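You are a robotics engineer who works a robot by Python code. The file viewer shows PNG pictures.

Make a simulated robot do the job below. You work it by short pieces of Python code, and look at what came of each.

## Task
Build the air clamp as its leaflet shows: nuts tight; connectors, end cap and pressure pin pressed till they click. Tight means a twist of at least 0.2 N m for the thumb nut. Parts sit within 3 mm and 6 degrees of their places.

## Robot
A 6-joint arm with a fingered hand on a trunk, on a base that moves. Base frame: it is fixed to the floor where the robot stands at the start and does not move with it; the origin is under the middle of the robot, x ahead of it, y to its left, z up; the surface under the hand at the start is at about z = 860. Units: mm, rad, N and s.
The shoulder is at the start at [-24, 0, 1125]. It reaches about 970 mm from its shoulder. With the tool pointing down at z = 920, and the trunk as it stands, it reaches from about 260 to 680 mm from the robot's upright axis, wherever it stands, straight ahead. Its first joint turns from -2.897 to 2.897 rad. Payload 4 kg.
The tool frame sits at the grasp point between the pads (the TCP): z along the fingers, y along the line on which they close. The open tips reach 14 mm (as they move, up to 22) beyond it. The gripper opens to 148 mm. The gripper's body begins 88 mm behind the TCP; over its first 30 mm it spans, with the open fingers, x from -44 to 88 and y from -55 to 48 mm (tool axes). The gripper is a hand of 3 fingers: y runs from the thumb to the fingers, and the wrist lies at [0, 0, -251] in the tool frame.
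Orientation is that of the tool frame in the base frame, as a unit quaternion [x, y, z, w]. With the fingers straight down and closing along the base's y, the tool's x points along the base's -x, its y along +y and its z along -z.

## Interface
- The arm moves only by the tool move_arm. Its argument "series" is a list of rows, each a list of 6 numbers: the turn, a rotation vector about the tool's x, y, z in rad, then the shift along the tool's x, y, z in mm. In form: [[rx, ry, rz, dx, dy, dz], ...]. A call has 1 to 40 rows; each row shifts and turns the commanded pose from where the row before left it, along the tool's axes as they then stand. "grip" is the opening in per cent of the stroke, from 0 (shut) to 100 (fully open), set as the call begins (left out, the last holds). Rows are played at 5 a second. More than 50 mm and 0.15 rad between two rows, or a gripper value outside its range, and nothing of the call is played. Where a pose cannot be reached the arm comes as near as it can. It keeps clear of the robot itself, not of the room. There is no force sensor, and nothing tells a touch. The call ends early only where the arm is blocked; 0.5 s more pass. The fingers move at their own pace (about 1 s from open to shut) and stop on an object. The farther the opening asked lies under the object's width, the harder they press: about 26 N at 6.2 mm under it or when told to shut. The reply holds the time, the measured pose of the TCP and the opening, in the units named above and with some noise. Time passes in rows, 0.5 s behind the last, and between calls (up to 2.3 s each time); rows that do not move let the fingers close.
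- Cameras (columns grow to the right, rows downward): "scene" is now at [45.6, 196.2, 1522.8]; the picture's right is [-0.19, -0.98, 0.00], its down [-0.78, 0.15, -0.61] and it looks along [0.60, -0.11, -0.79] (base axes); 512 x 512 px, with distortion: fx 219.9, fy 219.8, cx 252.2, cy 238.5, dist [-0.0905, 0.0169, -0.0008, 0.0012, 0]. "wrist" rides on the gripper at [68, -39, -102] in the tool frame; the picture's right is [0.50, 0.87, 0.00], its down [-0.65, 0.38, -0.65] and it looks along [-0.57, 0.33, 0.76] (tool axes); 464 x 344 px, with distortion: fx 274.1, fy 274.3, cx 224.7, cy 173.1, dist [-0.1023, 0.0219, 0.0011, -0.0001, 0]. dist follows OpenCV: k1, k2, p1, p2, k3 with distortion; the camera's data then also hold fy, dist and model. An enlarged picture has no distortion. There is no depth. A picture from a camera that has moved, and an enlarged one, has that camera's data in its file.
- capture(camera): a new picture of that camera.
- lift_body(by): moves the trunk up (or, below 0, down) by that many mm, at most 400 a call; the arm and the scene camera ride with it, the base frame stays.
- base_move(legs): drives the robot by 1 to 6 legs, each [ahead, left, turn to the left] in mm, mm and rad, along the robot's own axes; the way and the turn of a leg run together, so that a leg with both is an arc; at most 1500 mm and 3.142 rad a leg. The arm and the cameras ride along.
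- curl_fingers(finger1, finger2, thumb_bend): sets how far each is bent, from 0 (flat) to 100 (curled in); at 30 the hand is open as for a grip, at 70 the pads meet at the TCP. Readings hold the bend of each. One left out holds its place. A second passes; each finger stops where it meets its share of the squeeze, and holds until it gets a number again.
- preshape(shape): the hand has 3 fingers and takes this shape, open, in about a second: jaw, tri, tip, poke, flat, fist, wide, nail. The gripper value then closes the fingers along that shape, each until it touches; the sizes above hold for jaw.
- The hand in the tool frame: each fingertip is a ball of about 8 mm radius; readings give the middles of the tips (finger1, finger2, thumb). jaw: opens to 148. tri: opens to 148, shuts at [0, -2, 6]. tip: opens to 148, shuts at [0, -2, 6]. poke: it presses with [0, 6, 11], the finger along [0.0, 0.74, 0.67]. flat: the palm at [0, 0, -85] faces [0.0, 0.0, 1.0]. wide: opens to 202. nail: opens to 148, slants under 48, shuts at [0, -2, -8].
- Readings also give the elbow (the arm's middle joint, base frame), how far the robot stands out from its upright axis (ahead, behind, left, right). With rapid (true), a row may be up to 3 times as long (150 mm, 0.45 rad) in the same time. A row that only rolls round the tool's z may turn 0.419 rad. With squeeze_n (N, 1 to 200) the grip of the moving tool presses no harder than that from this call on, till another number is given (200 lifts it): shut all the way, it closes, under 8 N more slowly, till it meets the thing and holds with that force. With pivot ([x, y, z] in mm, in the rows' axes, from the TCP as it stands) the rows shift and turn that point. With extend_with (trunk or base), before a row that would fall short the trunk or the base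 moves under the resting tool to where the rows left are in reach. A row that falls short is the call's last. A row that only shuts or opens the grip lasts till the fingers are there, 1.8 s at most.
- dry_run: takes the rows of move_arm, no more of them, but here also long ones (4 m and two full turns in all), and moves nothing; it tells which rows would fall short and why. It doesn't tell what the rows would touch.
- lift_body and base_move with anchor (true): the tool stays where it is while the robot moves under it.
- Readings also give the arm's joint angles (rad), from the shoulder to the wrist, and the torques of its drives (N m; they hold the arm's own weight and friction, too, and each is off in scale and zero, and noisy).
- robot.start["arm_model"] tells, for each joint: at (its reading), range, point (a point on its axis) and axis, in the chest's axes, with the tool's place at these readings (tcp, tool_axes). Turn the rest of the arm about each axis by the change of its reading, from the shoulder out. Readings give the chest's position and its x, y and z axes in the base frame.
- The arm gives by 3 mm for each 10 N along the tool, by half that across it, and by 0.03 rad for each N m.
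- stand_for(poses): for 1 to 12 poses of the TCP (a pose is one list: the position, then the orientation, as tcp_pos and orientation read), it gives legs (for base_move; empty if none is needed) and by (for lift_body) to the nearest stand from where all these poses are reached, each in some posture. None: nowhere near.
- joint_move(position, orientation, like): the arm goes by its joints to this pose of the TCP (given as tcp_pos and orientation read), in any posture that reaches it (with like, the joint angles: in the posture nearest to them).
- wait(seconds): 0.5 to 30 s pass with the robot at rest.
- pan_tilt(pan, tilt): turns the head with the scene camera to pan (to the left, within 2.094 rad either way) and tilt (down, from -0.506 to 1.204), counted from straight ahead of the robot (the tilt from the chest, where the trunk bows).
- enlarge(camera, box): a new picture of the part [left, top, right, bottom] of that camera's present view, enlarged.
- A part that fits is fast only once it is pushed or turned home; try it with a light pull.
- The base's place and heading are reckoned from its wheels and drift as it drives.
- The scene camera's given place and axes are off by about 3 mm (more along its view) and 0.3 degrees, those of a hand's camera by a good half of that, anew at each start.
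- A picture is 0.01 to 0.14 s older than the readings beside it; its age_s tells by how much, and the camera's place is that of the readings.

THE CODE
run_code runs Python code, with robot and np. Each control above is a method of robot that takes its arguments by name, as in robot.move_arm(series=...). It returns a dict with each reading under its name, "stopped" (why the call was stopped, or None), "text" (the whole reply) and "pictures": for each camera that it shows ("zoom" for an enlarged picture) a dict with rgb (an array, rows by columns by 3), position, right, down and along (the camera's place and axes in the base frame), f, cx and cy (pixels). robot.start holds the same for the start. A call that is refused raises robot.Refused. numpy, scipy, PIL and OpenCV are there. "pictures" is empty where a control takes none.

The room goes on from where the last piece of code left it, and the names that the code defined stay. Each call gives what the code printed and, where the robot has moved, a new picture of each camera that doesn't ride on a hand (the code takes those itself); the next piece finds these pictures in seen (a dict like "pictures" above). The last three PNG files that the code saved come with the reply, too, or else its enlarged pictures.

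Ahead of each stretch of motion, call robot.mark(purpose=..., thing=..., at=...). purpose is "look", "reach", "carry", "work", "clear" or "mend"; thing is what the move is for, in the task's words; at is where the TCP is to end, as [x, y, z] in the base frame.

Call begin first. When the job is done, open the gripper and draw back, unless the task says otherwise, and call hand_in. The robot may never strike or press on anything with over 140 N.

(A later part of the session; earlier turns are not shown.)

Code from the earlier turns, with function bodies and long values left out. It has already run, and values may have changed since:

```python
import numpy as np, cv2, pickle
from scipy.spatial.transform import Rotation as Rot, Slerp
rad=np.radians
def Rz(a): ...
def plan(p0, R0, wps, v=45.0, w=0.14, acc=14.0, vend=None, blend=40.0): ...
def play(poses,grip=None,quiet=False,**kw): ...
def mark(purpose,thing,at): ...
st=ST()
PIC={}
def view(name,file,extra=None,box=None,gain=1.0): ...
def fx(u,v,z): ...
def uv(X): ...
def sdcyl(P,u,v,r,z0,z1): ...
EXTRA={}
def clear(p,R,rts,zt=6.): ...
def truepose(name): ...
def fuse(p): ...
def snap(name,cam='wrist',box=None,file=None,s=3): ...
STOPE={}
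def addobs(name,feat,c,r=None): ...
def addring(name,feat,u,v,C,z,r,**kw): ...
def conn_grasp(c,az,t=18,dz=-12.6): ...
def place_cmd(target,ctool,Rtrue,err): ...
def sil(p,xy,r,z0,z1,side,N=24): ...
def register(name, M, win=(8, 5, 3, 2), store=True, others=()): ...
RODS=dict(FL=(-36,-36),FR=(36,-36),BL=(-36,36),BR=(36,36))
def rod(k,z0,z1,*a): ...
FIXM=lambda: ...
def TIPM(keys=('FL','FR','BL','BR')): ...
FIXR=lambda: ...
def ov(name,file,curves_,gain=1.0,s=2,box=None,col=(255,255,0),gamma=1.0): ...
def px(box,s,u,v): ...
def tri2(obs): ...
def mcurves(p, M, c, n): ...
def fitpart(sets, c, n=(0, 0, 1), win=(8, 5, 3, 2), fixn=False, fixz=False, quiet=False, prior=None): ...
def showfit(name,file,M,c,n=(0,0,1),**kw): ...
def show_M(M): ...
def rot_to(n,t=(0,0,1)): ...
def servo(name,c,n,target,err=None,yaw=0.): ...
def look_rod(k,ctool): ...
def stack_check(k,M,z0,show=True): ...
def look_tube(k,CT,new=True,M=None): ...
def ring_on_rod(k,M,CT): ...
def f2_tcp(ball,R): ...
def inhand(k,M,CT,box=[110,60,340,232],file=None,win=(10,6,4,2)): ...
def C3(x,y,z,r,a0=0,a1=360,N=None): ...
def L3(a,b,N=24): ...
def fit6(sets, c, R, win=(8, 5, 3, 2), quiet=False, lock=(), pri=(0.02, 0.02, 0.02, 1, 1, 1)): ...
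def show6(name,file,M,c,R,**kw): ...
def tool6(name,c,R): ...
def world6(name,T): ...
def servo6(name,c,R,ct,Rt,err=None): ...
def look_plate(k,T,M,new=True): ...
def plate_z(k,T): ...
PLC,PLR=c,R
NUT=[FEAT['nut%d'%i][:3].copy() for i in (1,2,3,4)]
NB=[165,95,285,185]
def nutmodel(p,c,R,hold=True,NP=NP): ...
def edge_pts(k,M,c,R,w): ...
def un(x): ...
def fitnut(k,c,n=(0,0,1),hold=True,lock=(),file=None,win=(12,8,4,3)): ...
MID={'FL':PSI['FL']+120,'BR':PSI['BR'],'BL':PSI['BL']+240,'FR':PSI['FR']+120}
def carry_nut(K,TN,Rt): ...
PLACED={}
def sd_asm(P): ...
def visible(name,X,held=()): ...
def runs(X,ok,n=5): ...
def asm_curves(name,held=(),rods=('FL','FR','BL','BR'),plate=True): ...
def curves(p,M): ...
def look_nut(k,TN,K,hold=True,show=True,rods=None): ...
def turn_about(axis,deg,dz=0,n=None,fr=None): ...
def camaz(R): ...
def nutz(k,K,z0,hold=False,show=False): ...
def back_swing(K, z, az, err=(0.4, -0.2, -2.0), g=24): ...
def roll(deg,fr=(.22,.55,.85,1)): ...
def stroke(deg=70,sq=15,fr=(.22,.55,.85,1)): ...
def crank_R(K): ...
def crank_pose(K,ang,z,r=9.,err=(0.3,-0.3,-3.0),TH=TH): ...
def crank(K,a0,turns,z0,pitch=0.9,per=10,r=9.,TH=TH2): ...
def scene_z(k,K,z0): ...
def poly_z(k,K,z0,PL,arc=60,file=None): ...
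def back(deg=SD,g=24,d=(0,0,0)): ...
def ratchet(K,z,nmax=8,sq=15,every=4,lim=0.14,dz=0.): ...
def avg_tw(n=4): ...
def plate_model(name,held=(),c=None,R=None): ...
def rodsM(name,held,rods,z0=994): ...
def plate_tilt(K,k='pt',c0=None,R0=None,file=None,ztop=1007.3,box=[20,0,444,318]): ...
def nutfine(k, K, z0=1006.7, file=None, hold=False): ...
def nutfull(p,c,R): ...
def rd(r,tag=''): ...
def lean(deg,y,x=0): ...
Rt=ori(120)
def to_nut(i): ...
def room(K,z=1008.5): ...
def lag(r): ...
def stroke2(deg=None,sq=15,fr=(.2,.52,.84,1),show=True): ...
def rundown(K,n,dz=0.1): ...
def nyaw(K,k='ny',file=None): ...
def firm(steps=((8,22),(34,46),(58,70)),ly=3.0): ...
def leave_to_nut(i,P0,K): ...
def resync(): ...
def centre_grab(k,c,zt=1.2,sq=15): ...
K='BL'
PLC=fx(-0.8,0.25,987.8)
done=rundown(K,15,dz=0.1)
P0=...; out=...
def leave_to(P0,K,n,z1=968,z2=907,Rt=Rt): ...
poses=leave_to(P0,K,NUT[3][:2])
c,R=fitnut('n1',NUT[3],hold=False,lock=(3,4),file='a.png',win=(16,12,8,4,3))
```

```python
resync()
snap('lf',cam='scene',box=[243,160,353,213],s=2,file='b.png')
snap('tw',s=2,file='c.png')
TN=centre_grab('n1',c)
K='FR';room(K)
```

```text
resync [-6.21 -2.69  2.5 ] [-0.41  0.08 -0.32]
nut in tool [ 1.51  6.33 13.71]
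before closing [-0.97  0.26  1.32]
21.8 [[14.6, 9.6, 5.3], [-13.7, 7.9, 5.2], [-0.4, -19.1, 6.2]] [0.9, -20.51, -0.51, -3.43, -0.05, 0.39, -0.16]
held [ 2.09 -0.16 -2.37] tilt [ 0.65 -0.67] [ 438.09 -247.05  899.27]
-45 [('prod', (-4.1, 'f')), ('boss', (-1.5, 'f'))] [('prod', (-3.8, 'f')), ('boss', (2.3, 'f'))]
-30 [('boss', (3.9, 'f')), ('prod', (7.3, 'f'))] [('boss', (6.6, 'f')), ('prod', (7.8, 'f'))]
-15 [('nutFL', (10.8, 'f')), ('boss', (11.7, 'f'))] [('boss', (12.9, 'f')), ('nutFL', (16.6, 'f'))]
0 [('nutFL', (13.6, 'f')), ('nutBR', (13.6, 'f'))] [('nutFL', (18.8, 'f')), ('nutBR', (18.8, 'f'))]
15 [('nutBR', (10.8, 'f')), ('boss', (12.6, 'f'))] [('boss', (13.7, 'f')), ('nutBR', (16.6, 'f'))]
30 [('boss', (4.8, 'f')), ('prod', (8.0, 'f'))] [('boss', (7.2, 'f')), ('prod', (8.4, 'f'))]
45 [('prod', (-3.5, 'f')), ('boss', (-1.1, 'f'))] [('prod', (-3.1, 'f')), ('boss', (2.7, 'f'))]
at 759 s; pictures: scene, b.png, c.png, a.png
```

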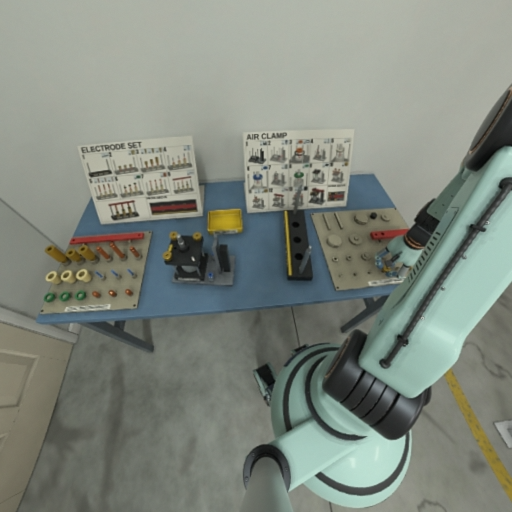

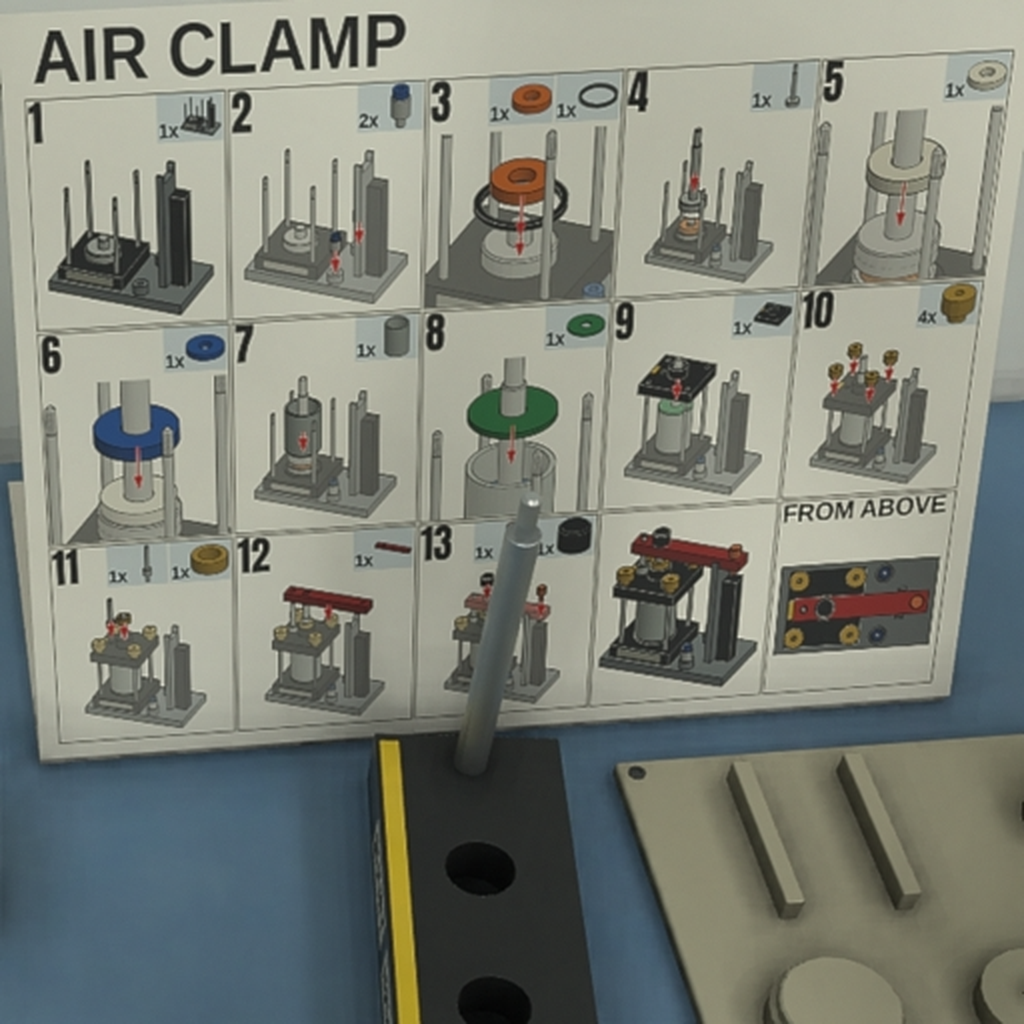

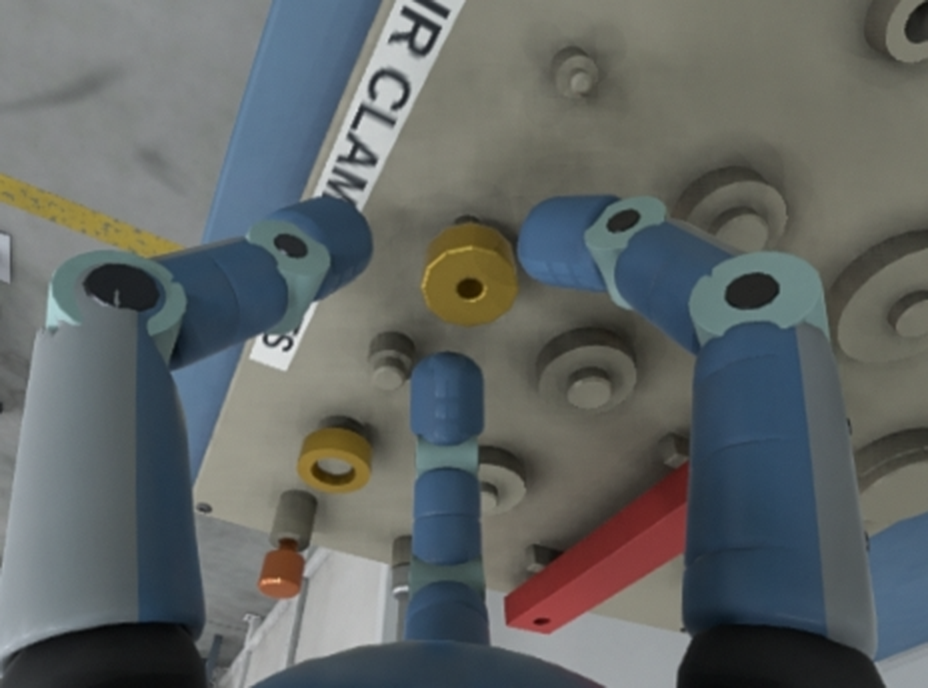

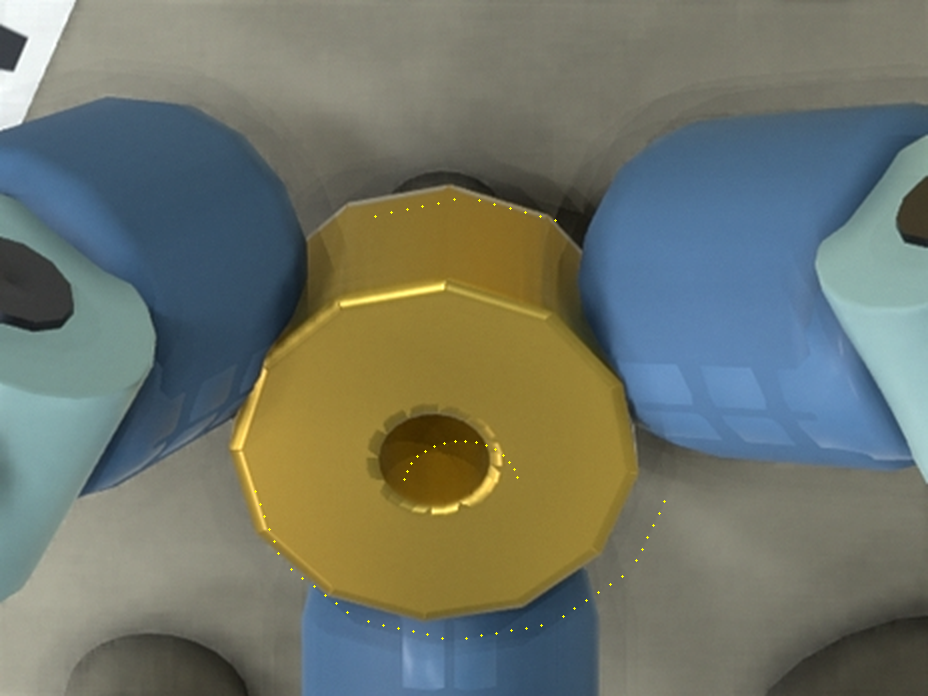

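```python
pt,Rr=truepose('n1');c,R=fitnut('n1',pt+Rr@np.array([0,-1,1.3]),hold=True,file='c.png',win=(16,12,8,4,3));TN=tool6('n1',c,R);print(TN[0],np.degrees(R[:2,2]))
TN=(TN[0]*[1,0,1]+[0,0.3,0],TN[1])
carry_nut(K,TN,Rt)
c,R,T=look_nut('k1',TN,K)
```

```text
[-0.54 -0.61  3.18] [-0.51  0.26]
('prod', (8.3, 'f')) 25
t 764.3 tcp [ 461.3  368.4 1043.1] err [ 1.2   3.22 -0.38] rot err deg [ 0.31 -0.28 -0.16] w 21.5 stopped None
  tips [[16.4, 8.8, 4.9], [-13.4, 7.7, 5.7], [-0.4, -19.1, 6.2]] q [-0.482, 0.229, 0.0, 1.841, -0.073, 0.949, -0.414] tau [-0.5, -20.9, -0.66, -5.2, 0.0, 0.07, -0.18]
reg [-0.17 -0.58 -0.79 -0.1  -0.    0.07] res 0.23 166
nut top [  -1.75   -2.68 1043.89] bottom [  -2.18   -2.18 1023.9 ] tilt [-1.55 -1.05] yaw 9.9 tool [ 1.57 -1.56  0.7 ] err [-0.19  3.45  1.13]
at 764 s; pictures: scene, c.png, a.png, b.png
```

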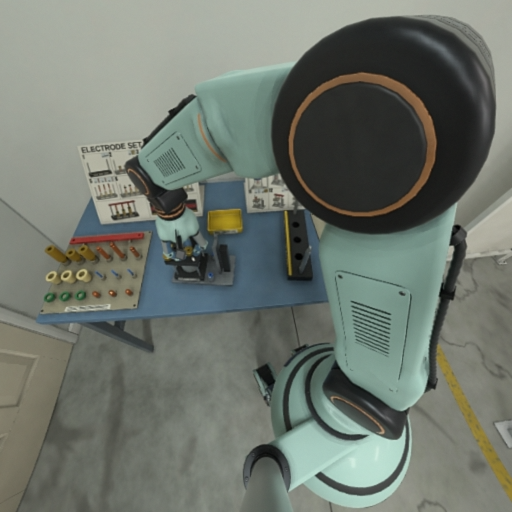

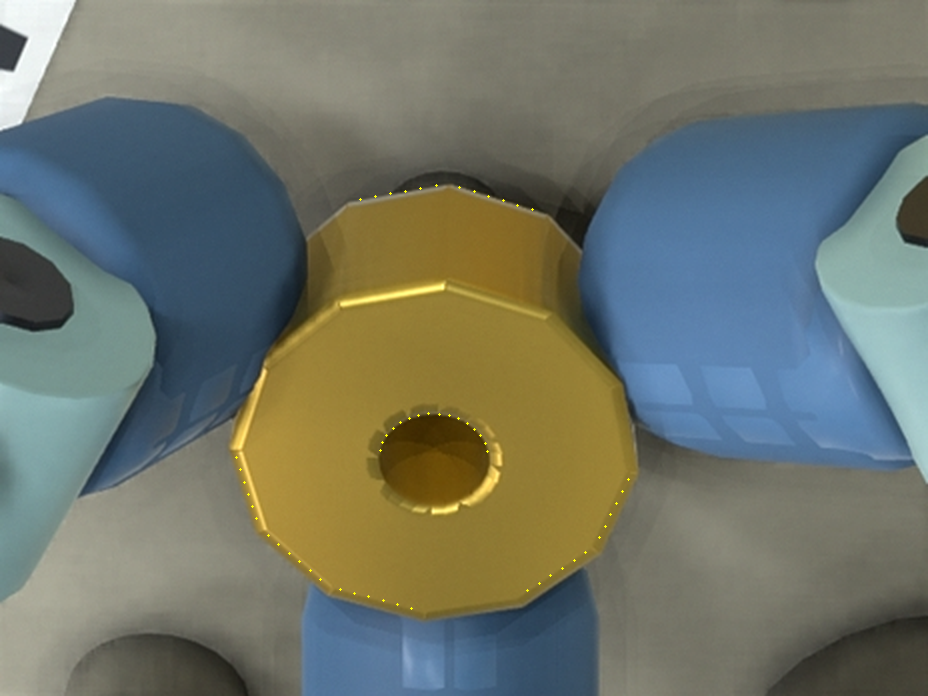

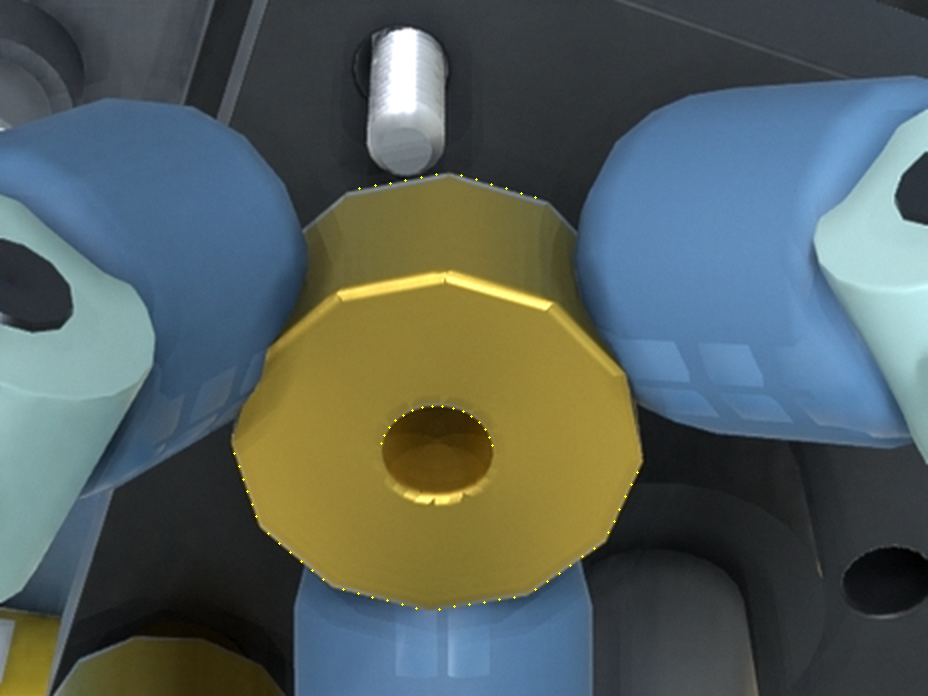

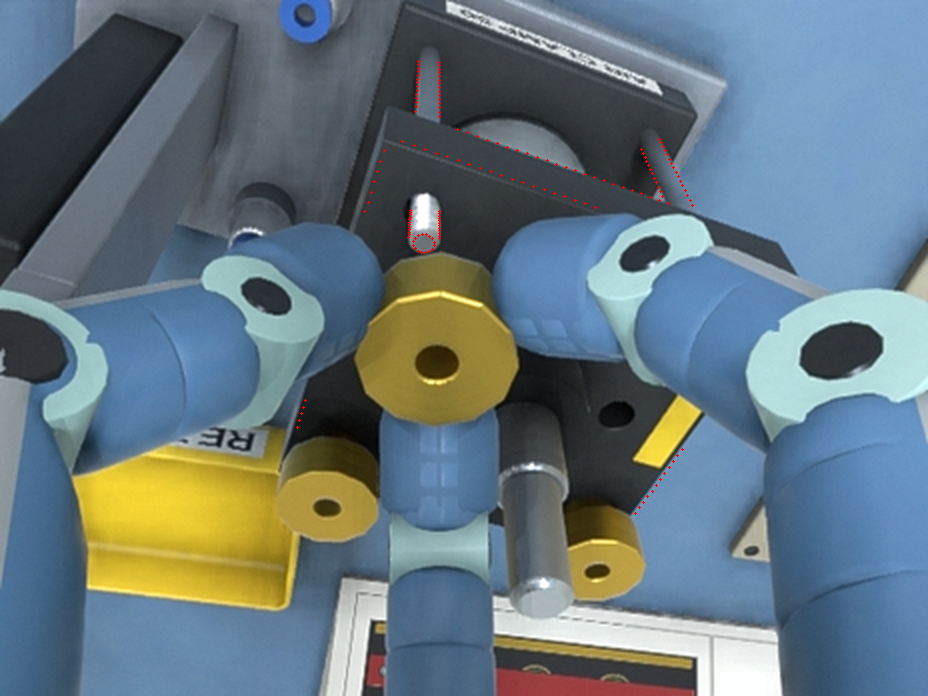

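```python
held=[(c-[0,0,6],15.5),(c-[0,0,16],9)]
key=('wrist',PIC['k1']['stop']);STOPE.pop(key,None)
for k in ('k1f','k1'):PIC[k]['marks']=[]
register('k1f',rodsM('k1f',held,('FR',),990),win=(6,3,2,2),others=[('k1',rodsM('k1',held,('FR',),990))])
M=plate_model('k1f',held);c6,R6=fit6([('k1f',M)],PLC,PLR,win=(7,4,2,2),lock=(3,4));print(uv(c6));show6('k1f','c.png',M,c6,R6,gain=1.6)
PLC=fx(*uv(c6)[:2],(c6[2]+987.8)/2);PLR=R6
c,R=world6('k1',T);n=R[:,2];nn=(n+[0,0,1])/np.linalg.norm(n+[0,0,1]);print(uv(c-20*n))
p1,R1=servo('k1',c-20*n,nn,fx(*RODS[K],1006))
play(plan(st.p,st.R,[(p1,R1)],v=8,acc=4))
c,R,T=look_nut('k2',T,K)
```

```text
reg [-0.21  0.84 -1.67  0.03  0.15  0.06] res 0.21 113
part c [501.61 396.29 989.15] tilt deg [-0.11 -0.16] az -95.42 res 0.51 63
[  0.55   1.24 989.15]
[  33.68  -37.72 1025.49]
t 765.5 tcp [ 462.1  365.9 1025.3] err [0.29 3.04 1.34] rot err deg [ 0.35 -0.4  -0.28] w 21.5 stopped None
  tips [[16.4, 8.8, 4.9], [-13.4, 7.7, 5.7], [-0.4, -19.1, 6.2]] q [-0.469, 0.258, 0.0, 1.857, -0.072, 0.915, -0.422] tau [-0.73, -20.7, -0.32, -5.05, -0.1, 0.15, -0.11]
reg [-0.26  0.75 -0.91 -0.09 -0.01 -0.03] res 0.24 88
nut top [   0.76    0.05 1026.46] bottom [   0.49    0.38 1006.47] tilt [-1.02 -0.66] yaw 9.9 tool [ 1.58 -1.57  0.68] err [0.53 2.95 3.17]
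at 766 s; pictures: scene, c.png, a.png, b.png
```

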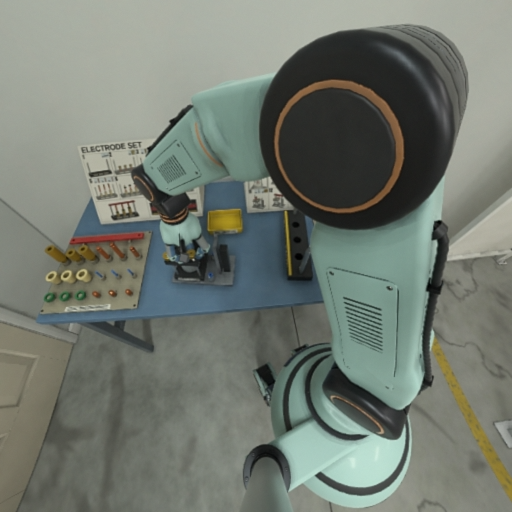

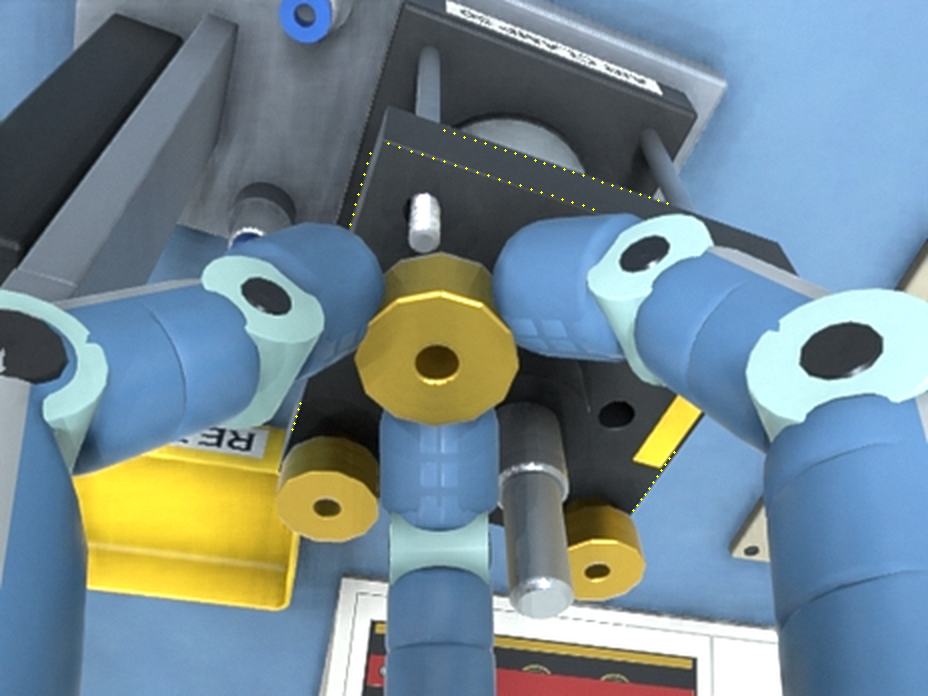

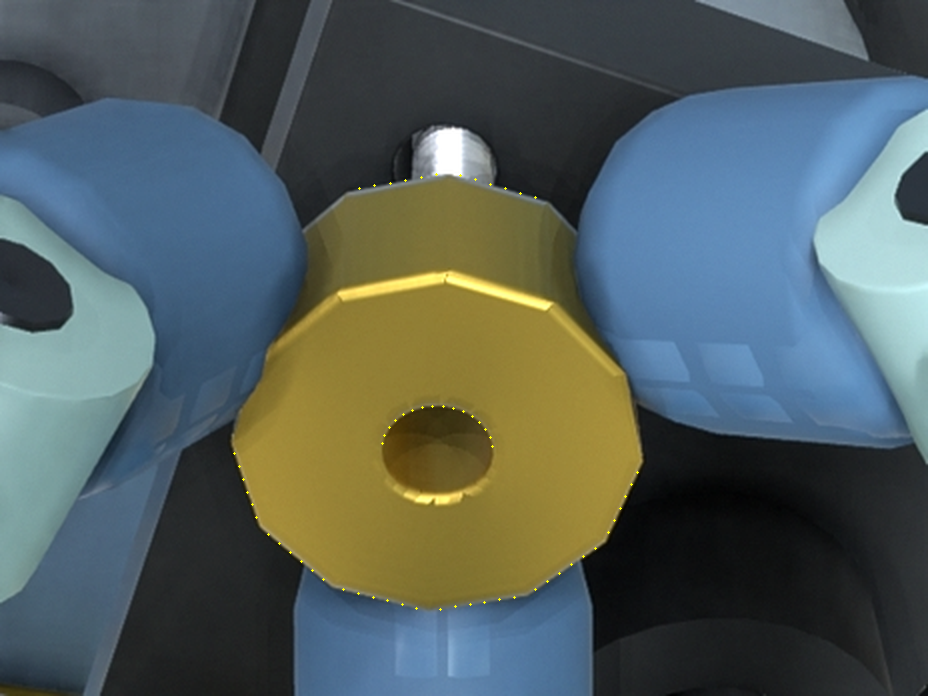

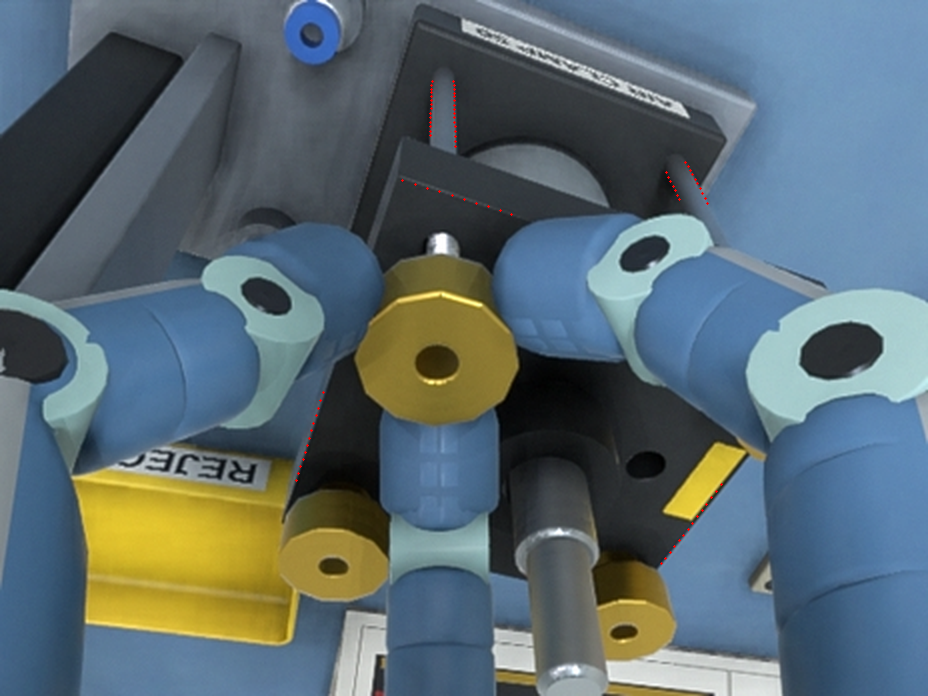

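```python
d=fx(-0.5,-0.2,0)-fx(0,0,0);P0=st.p.copy();R0=st.R.copy()
r=play([(P0+d+[0,0,-1.2],R0),(P0+d+[0,0,-3.4],R0),(P0+d+[0,0,-5.8],R0)])
c,R,T=look_nut('k2',T,K)
```

```text
t 766.6 tcp [ 461.4  366.  1022.1] err [-0.27  2.62  3.94] rot err deg [ 0.35 -0.4  -0.28] w 21.5 stopped None
  tips [[16.4, 8.8, 4.9], [-13.4, 7.7, 5.7], [-0.4, -19.1, 6.2]] q [-0.469, 0.265, 0.0, 1.862, -0.072, 0.904, -0.422] tau [-0.6, -20.56, -0.41, -5.25, -0.11, 0.12, -0.11]
reg [ 0.01  0.74 -0.68 -0.07  0.03 -0.05] res 0.23 87
nut top [   0.49    0.26 1022.03] bottom [   0.32    0.4  1002.03] tilt [-0.47 -0.43] yaw 6.7 tool [ 1.52 -1.43  0.54] err [0.8  2.57 4.39]
at 767 s; pictures: scene, a.png, b.png
```

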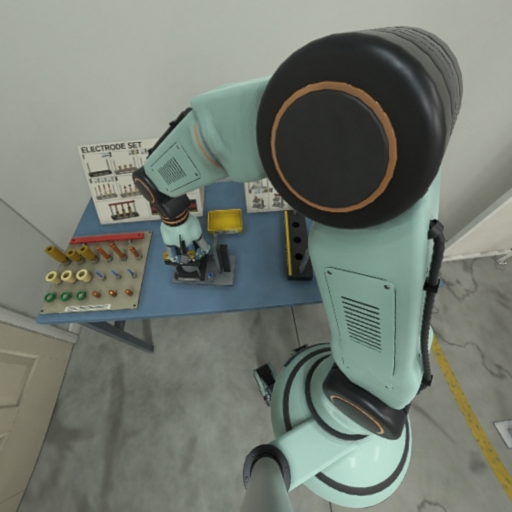

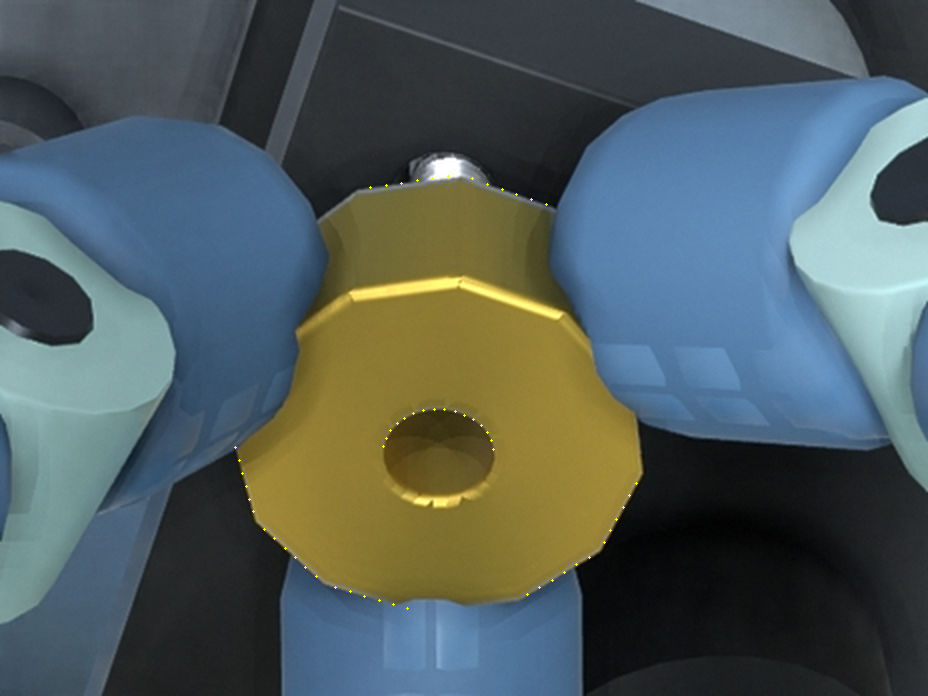

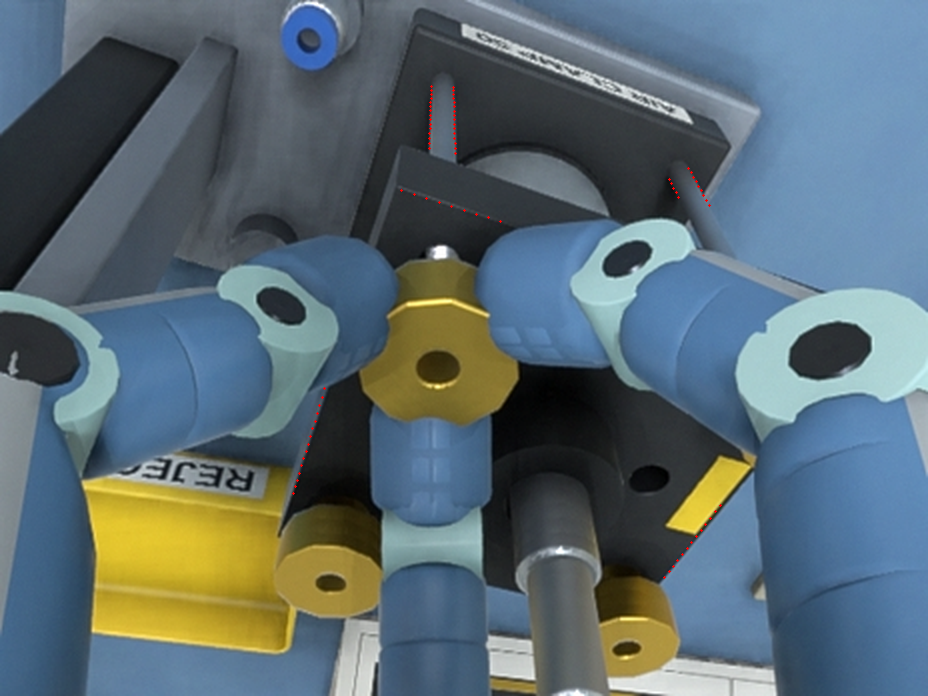

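```python
P0=st.p.copy();R0=st.R.copy()
r=play([(P0+[0,0,-3],R0),(P0+[0,0,-6],R0)])
if r['joint torques'][1]<-17:
    r=play([(P0+[0,0,-8.5],R0),(P0+[0,0,-10.3],R0)])
c,R,T=look_nut('k2',T,K)
if 1010.5<c[2]<1013.6:
    mark('work','thumb nut',st.p)
    axis=st.p+(c-truepose('k2')[0])
    r=play(turn_about(axis,-70,dz=-0.4))
    c,R,T=look_nut('k2',T,K)
```

```text
t 767.8 tcp [ 460.9  365.6 1014.6] err [-0.77  2.22  2.44] rot err deg [ 0.35 -0.4  -0.28] w 20.4 stopped None
  tips [[14.0, 7.3, 3.4], [-11.3, 6.2, 5.6], [-0.4, -14.5, 4.4]] q [-0.468, 0.274, 0.0, 1.869, -0.073, 0.888, -0.422] tau [-0.63, -21.78, -0.59, -5.27, -0.08, 0.14, -0.09]
t 768.8 tcp [ 463.1  364.7 1011.1] err [1.43 1.32 3.24] rot err deg [ 0.35 -0.4  -0.28] w 20.3 stopped None
  tips [[14.3, 8.0, 4.1], [-11.3, 6.2, 5.6], [-0.4, -14.5, 4.4]] q [-0.468, 0.278, 0.0, 1.873, -0.073, 0.878, -0.421] tau [-0.65, -19.58, -0.27, -4.56, -0.07, 0.0, -0.12]
reg [ 0.45  0.06 -1.21  0.02  0.1  -0.02] res 0.24 80
nut top [  -0.36    0.64 1013.08] bottom [ -0.39   0.6  993.08] tilt [ 0.1  -0.09] yaw 3.5 tool [ 1.3  -0.39 -0.12] err [0.76 2.43 5.09]
t 771.0 tcp [ 462.   364.2 1010.6] err [1.23 2.09 3.14] rot err deg [ 0.26 -0.41 -0.14] w 19.4 stopped None
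  tips [[12.7, 7.7, 4.2], [-11.4, 6.1, 3.9], [-0.4, -14.5, 4.4]] q [-0.461, 0.271, 0.0, 1.885, -0.058, 0.864, 0.784] tau [0.23, -19.76, -0.38, -5.03, -0.45, -0.4, -0.16]
reg [-1.31  0.4   0.21 -0.01 -0.06 -0.11] res 0.26 54
nut top [   0.46    0.53 1011.76] bottom [  0.43   0.6  991.76] tilt [-0.21 -0.07] yaw 23.8 tool [ 1.23 -0.38 -0.16] err [0.55 1.7  4.11]
at 771 s; pictures: scene, a.png, b.png
```

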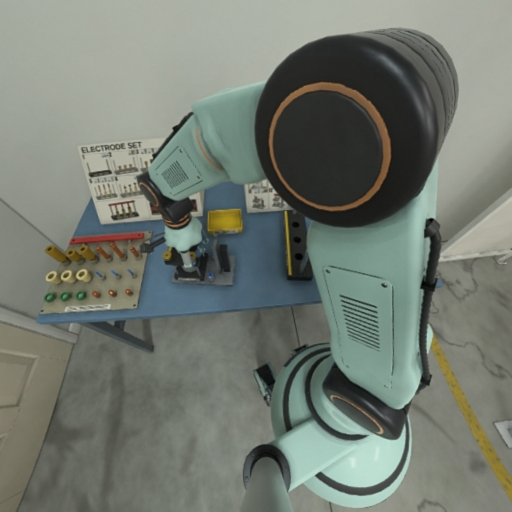

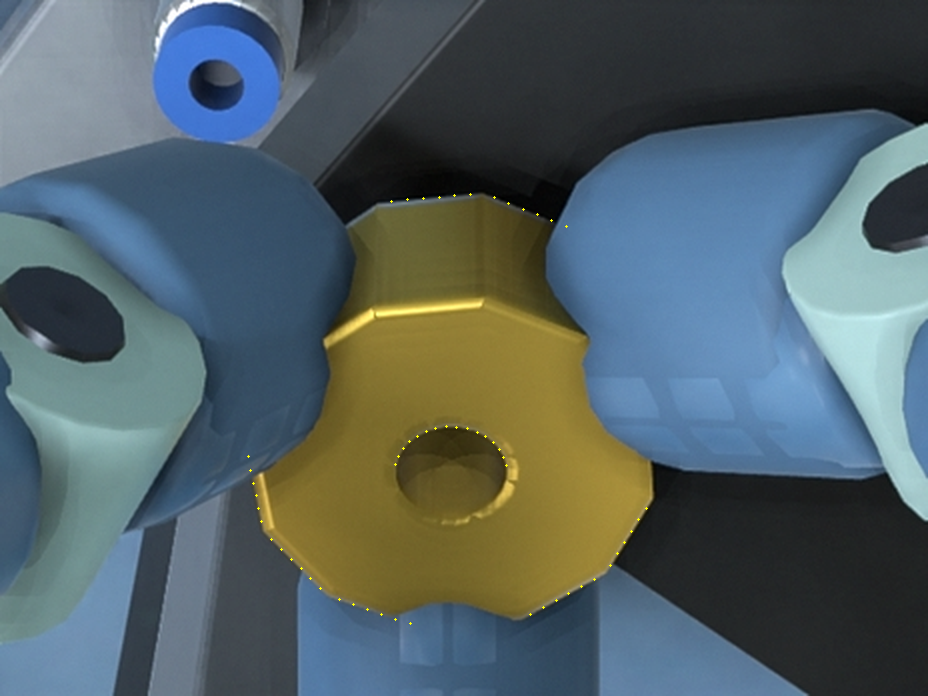

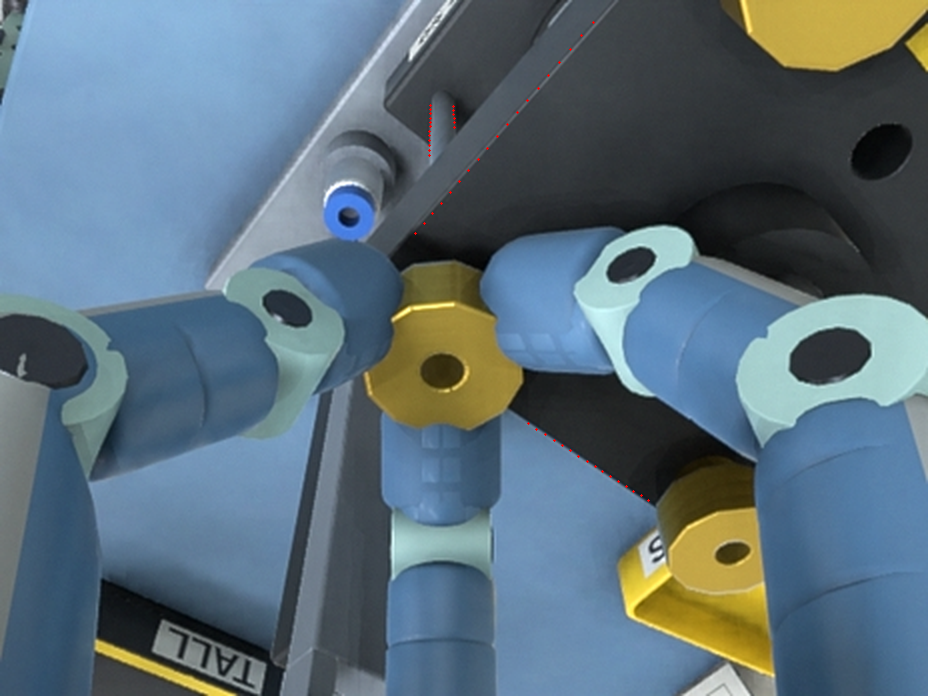

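```python
resync()
back_swing(K,1011.0,MID[K]+35.9,err=(-0.4,-0.3,1.0))
snap('n0',box=NB,s=2);c,R=fitnut('n0',fx(*RODS[K],1012),hold=False,lock=(3,4),file='a.png',win=(16,12,8,4,3));Tn=tool6('n0',c,R)[0];print(uv(c),Tn)
if np.abs(Tn-[0,.5,-1]).max()<2.5:
    done=rundown(K,10,dz=0.12)
    snap('n0',box=NB,s=2);c,R=fitnut('n0',fx(*RODS[K],1010.5),hold=False,lock=(3,4),file='b.png',win=(16,12,8,4,3));print(uv(c),tool6('n0',c,R)[0])
```

```text
resync [1.23 2.09 3.14] [ 0.26 -0.41 -0.14]
t 774.1 tcp [ 460.8  365.9 1009.6] err [ 0.    0.06 -0.4 ] rot err deg [ 0.13  0.1  -0.14] w 34.9 stopped None
  tips [[22.6, 12.9, 6.5], [-22.6, 13.0, 6.3], [-0.7, -25.2, 6.4]] q [-0.471, 0.278, 0.0, 1.883, -0.073, 0.864, -0.433] tau [-0.37, -19.9, -0.45, -5.04, -0.03, 0.22, -0.14]
[  35.65  -35.78 1012.67] [-0.64 -0.6  -2.33]
t 776 twist -0.06 lag 1 w 18.7 [-1.5, -22.6] [0.43, 0.5] 
t 780 twist -0.07 lag 3 w 22.2 [-1.54, -21.98] [0.42, 0.57] 
t 785 twist 0.03 lag -2 w 21.6 [-1.68, -21.86] [0.52, 0.6] 
t 789 twist -0.02 lag -1 w 19.5 [-1.99, -22.06] [0.53, 0.53] 
t 793 twist 0.06 lag 2 w 20.6 [-1.7, -20.96] [0.51, 0.35] 
t 797 twist 0.00 lag 1 w 21.6 [-1.29, -20.12] [0.36, 0.53] 
t 802 twist -0.03 lag 3 w 20.5 [-0.15, -22.9] [-0.27, 0.48] 
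t 806 twist 0.01 lag 1 w 18.6 [-1.73, -22.56] [0.57, 0.31] 
t 810 twist -0.03 lag 1 w 21.8 [-0.34, -22.52] [-0.19, 0.16] 
t 814 twist 0.00 lag 1 w 21.2 [-0.49, -21.13] [0.2, 0.91] 
[  35.15  -35.91 1010.57] [-0.73 -0.67 -0.81]
at 816 s; pictures: scene, a.png, b.png
```

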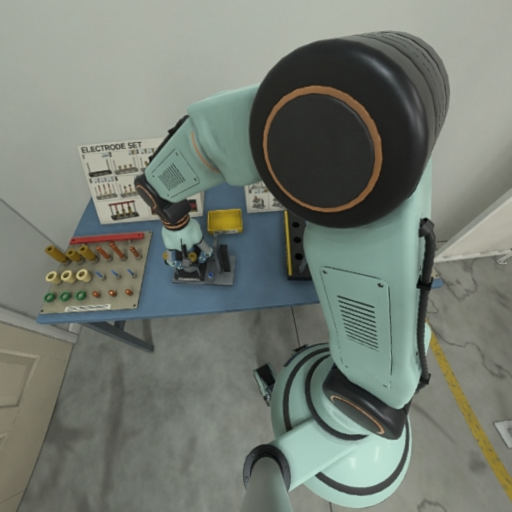

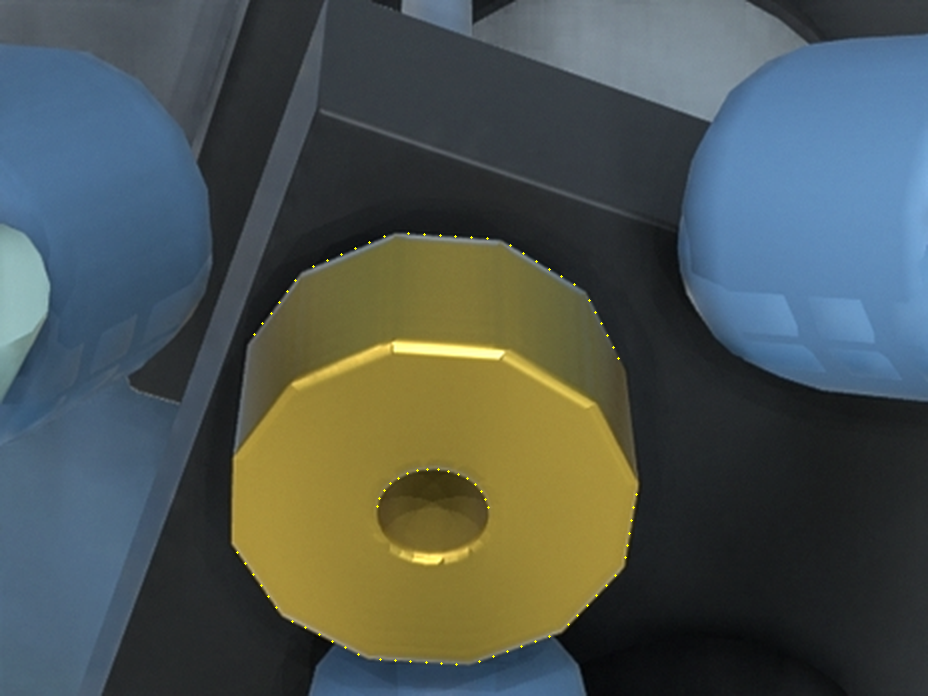

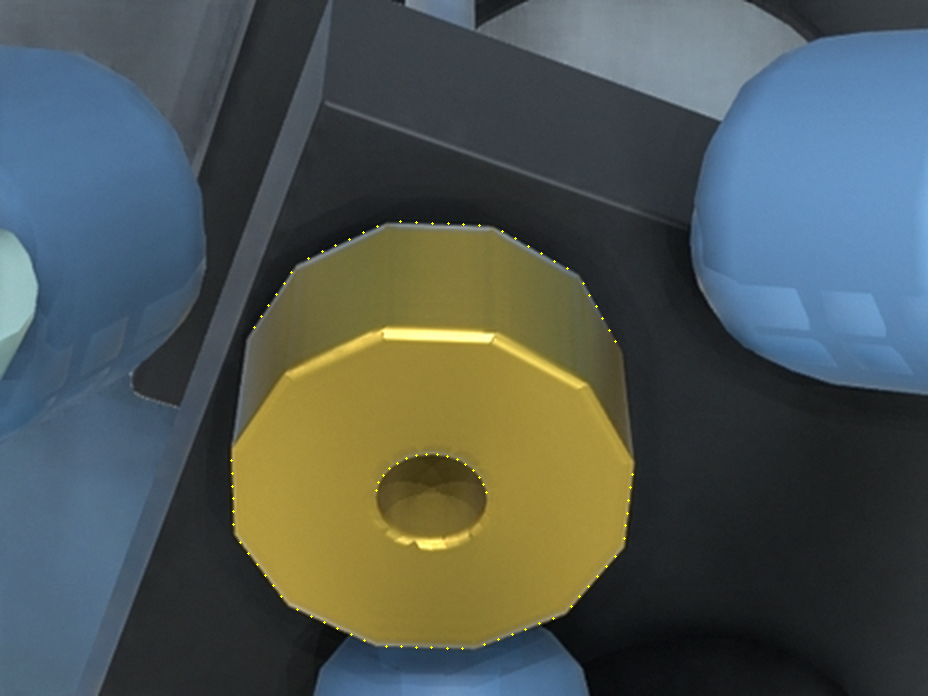

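```python
done=rundown(K,15,dz=0.1);print(done)
snap('n0',box=NB,s=2);view('n0','b.png')
```

```text
t 818 twist -0.05 lag 1 w 21.1 [-1.24, -21.44] [0.17, 0.21] 
t 823 twist 0.05 lag 2 w 20.8 [-1.27, -19.97] [0.3, 0.01] 
t 827 twist 0.00 lag 4 w 19.0 [-0.1, -22.36] [-0.24, 0.5] 
t 831 twist -0.01 lag 2 w 19.2 [-1.56, -22.15] [0.53, -0.26] 
t 835 twist 0.00 lag -1 w 22.1 [-1.45, -22.06] [0.47, 0.48] 
t 840 twist -0.03 lag 1 w 18.7 [-0.19, -22.48] [-0.29, 0.69] 
t 844 twist -0.08 lag -2 w 17.9 [-1.64, -22.58] [0.51, 0.37] 
t 848 twist 0.01 lag 3 w 18.6 [-1.17, -21.82] [0.41, 0.47] 
t 852 twist 0.09 lag 10 w 18.7 [-1.91, -21.25] [0.72, 0.09] 
t 857 twist 0.08 lag 7 w 19.3 [-0.67, -22.45] [0.1, 0.96] 
t 861 twist 0.14 lag 16 w 18.8 [-0.49, -20.54] [-0.22, 0.62] 
True
at 861 s; pictures: scene, b.png
```

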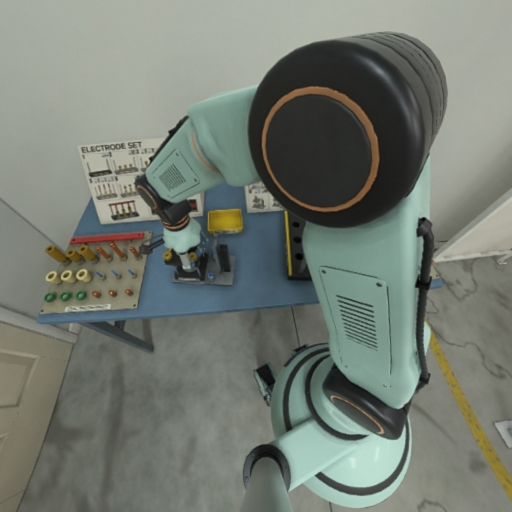

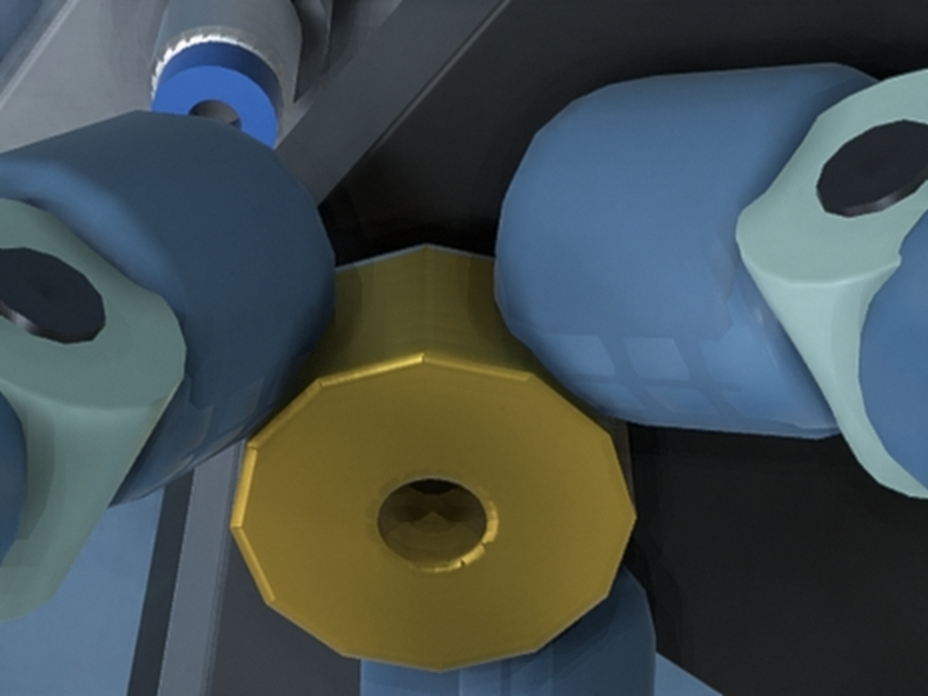

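```python
back();y0,T0=nyaw(K,file='a.png')
for i in range(3):
    P0,out=firm()
    if max(out[1:])>0.38 and np.mean(out[1:])>0.33:break
    if i<2: back(70,d=P0-st.p);y1,T1=nyaw(K,file='a.png')
snap('n1',box=NB,s=2)
c,R=fitnut('n1',fx(*RODS[K],1007.8),hold=True,lock=(3,4),file='b.png',win=(16,12,8,4,3));print(np.degrees(np.arctan2(R[1,0],R[0,0]))%30,tool6('n1',c,R)[0])
snap('pts',cam='scene',box=[155,220,220,285],s=2);view('pts','c.png',gain=1.8)
```

```text
nut [  -0.24    0.38 1007.97] yaw 4.6 tool [-0.68 -0.29 -0.1 ]
t 865 at 22 twist 0.03 lag 17 w 19.6 [-0.99, -21.75] [0.34, -1.26] [[15.7, 3.5, 4.0], [-11.7, 12.5, 4.9], [0.0, -18.1, 6.5]] 
t 866 at 46 twist 0.17 lag -4 w 19.9 [0.17, -20.84] [0.0, -0.11] [[11.1, 11.6, 4.1], [-12.7, 9.8, 6.4], [0.0, -18.1, 6.5]] 
t 866 at 70 twist 0.24 lag 1 w 19.8 [-1.15, -23.27] [0.68, -0.04] [[12.2, 9.0, 3.5], [-12.7, 9.8, 6.4], [0.0, -18.1, 6.5]] 
  nut [  -0.92   -0.36 1008.9 ] yaw 15.5 tool [-1.02 -0.85 -0.77]
t 870 at 22 twist 0.11 lag 14 w 20.3 [-1.23, -23.32] [0.35, -1.19] [[15.9, 4.3, 4.9], [-12.0, 10.9, 4.7], [0.1, -18.1, 5.9]] 
t 870 at 46 twist 0.23 lag 28 w 20.3 [0.88, -24.76] [-0.98, -0.95] [[13.4, 0.5, 3.8], [-9.2, 14.3, 3.6], [0.5, -17.6, 5.4]] 
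t 871 at 70 twist 0.17 lag 23 w 19.0 [3.46, -23.22] [-2.53, 2.3] [[9.7, 2.3, 3.0], [-8.9, 14.6, 3.8], [-0.3, -17.4, 5.2]] 
  nut [   0.      0.35 1008.56] yaw 9.1 tool [-1.61 -0.65 -0.11]
t 874 at 22 twist 0.10 lag 16 w 21.1 [-1.25, -23.03] [0.39, -0.66] [[14.6, 3.7, 5.2], [-11.3, 11.4, 5.0], [0.3, -18.8, 6.2]] 
t 875 at 46 twist 0.28 lag 34 w 21.6 [1.24, -24.33] [-1.38, -0.04] [[13.2, -1.1, 3.0], [-7.1, 14.4, 4.3], [0.5, -17.6, 5.4]] 
t 876 at 70 twist 0.15 lag 37 w 20.7 [3.74, -24.35] [-2.78, 1.82] [[10.9, -1.5, 3.6], [-6.9, 15.6, 4.0], [0.2, -16.1, 3.5]] 
8.42658961485742 [-6.57 -0.29 -1.53]
at 876 s; pictures: scene, a.png, b.png, c.png
```

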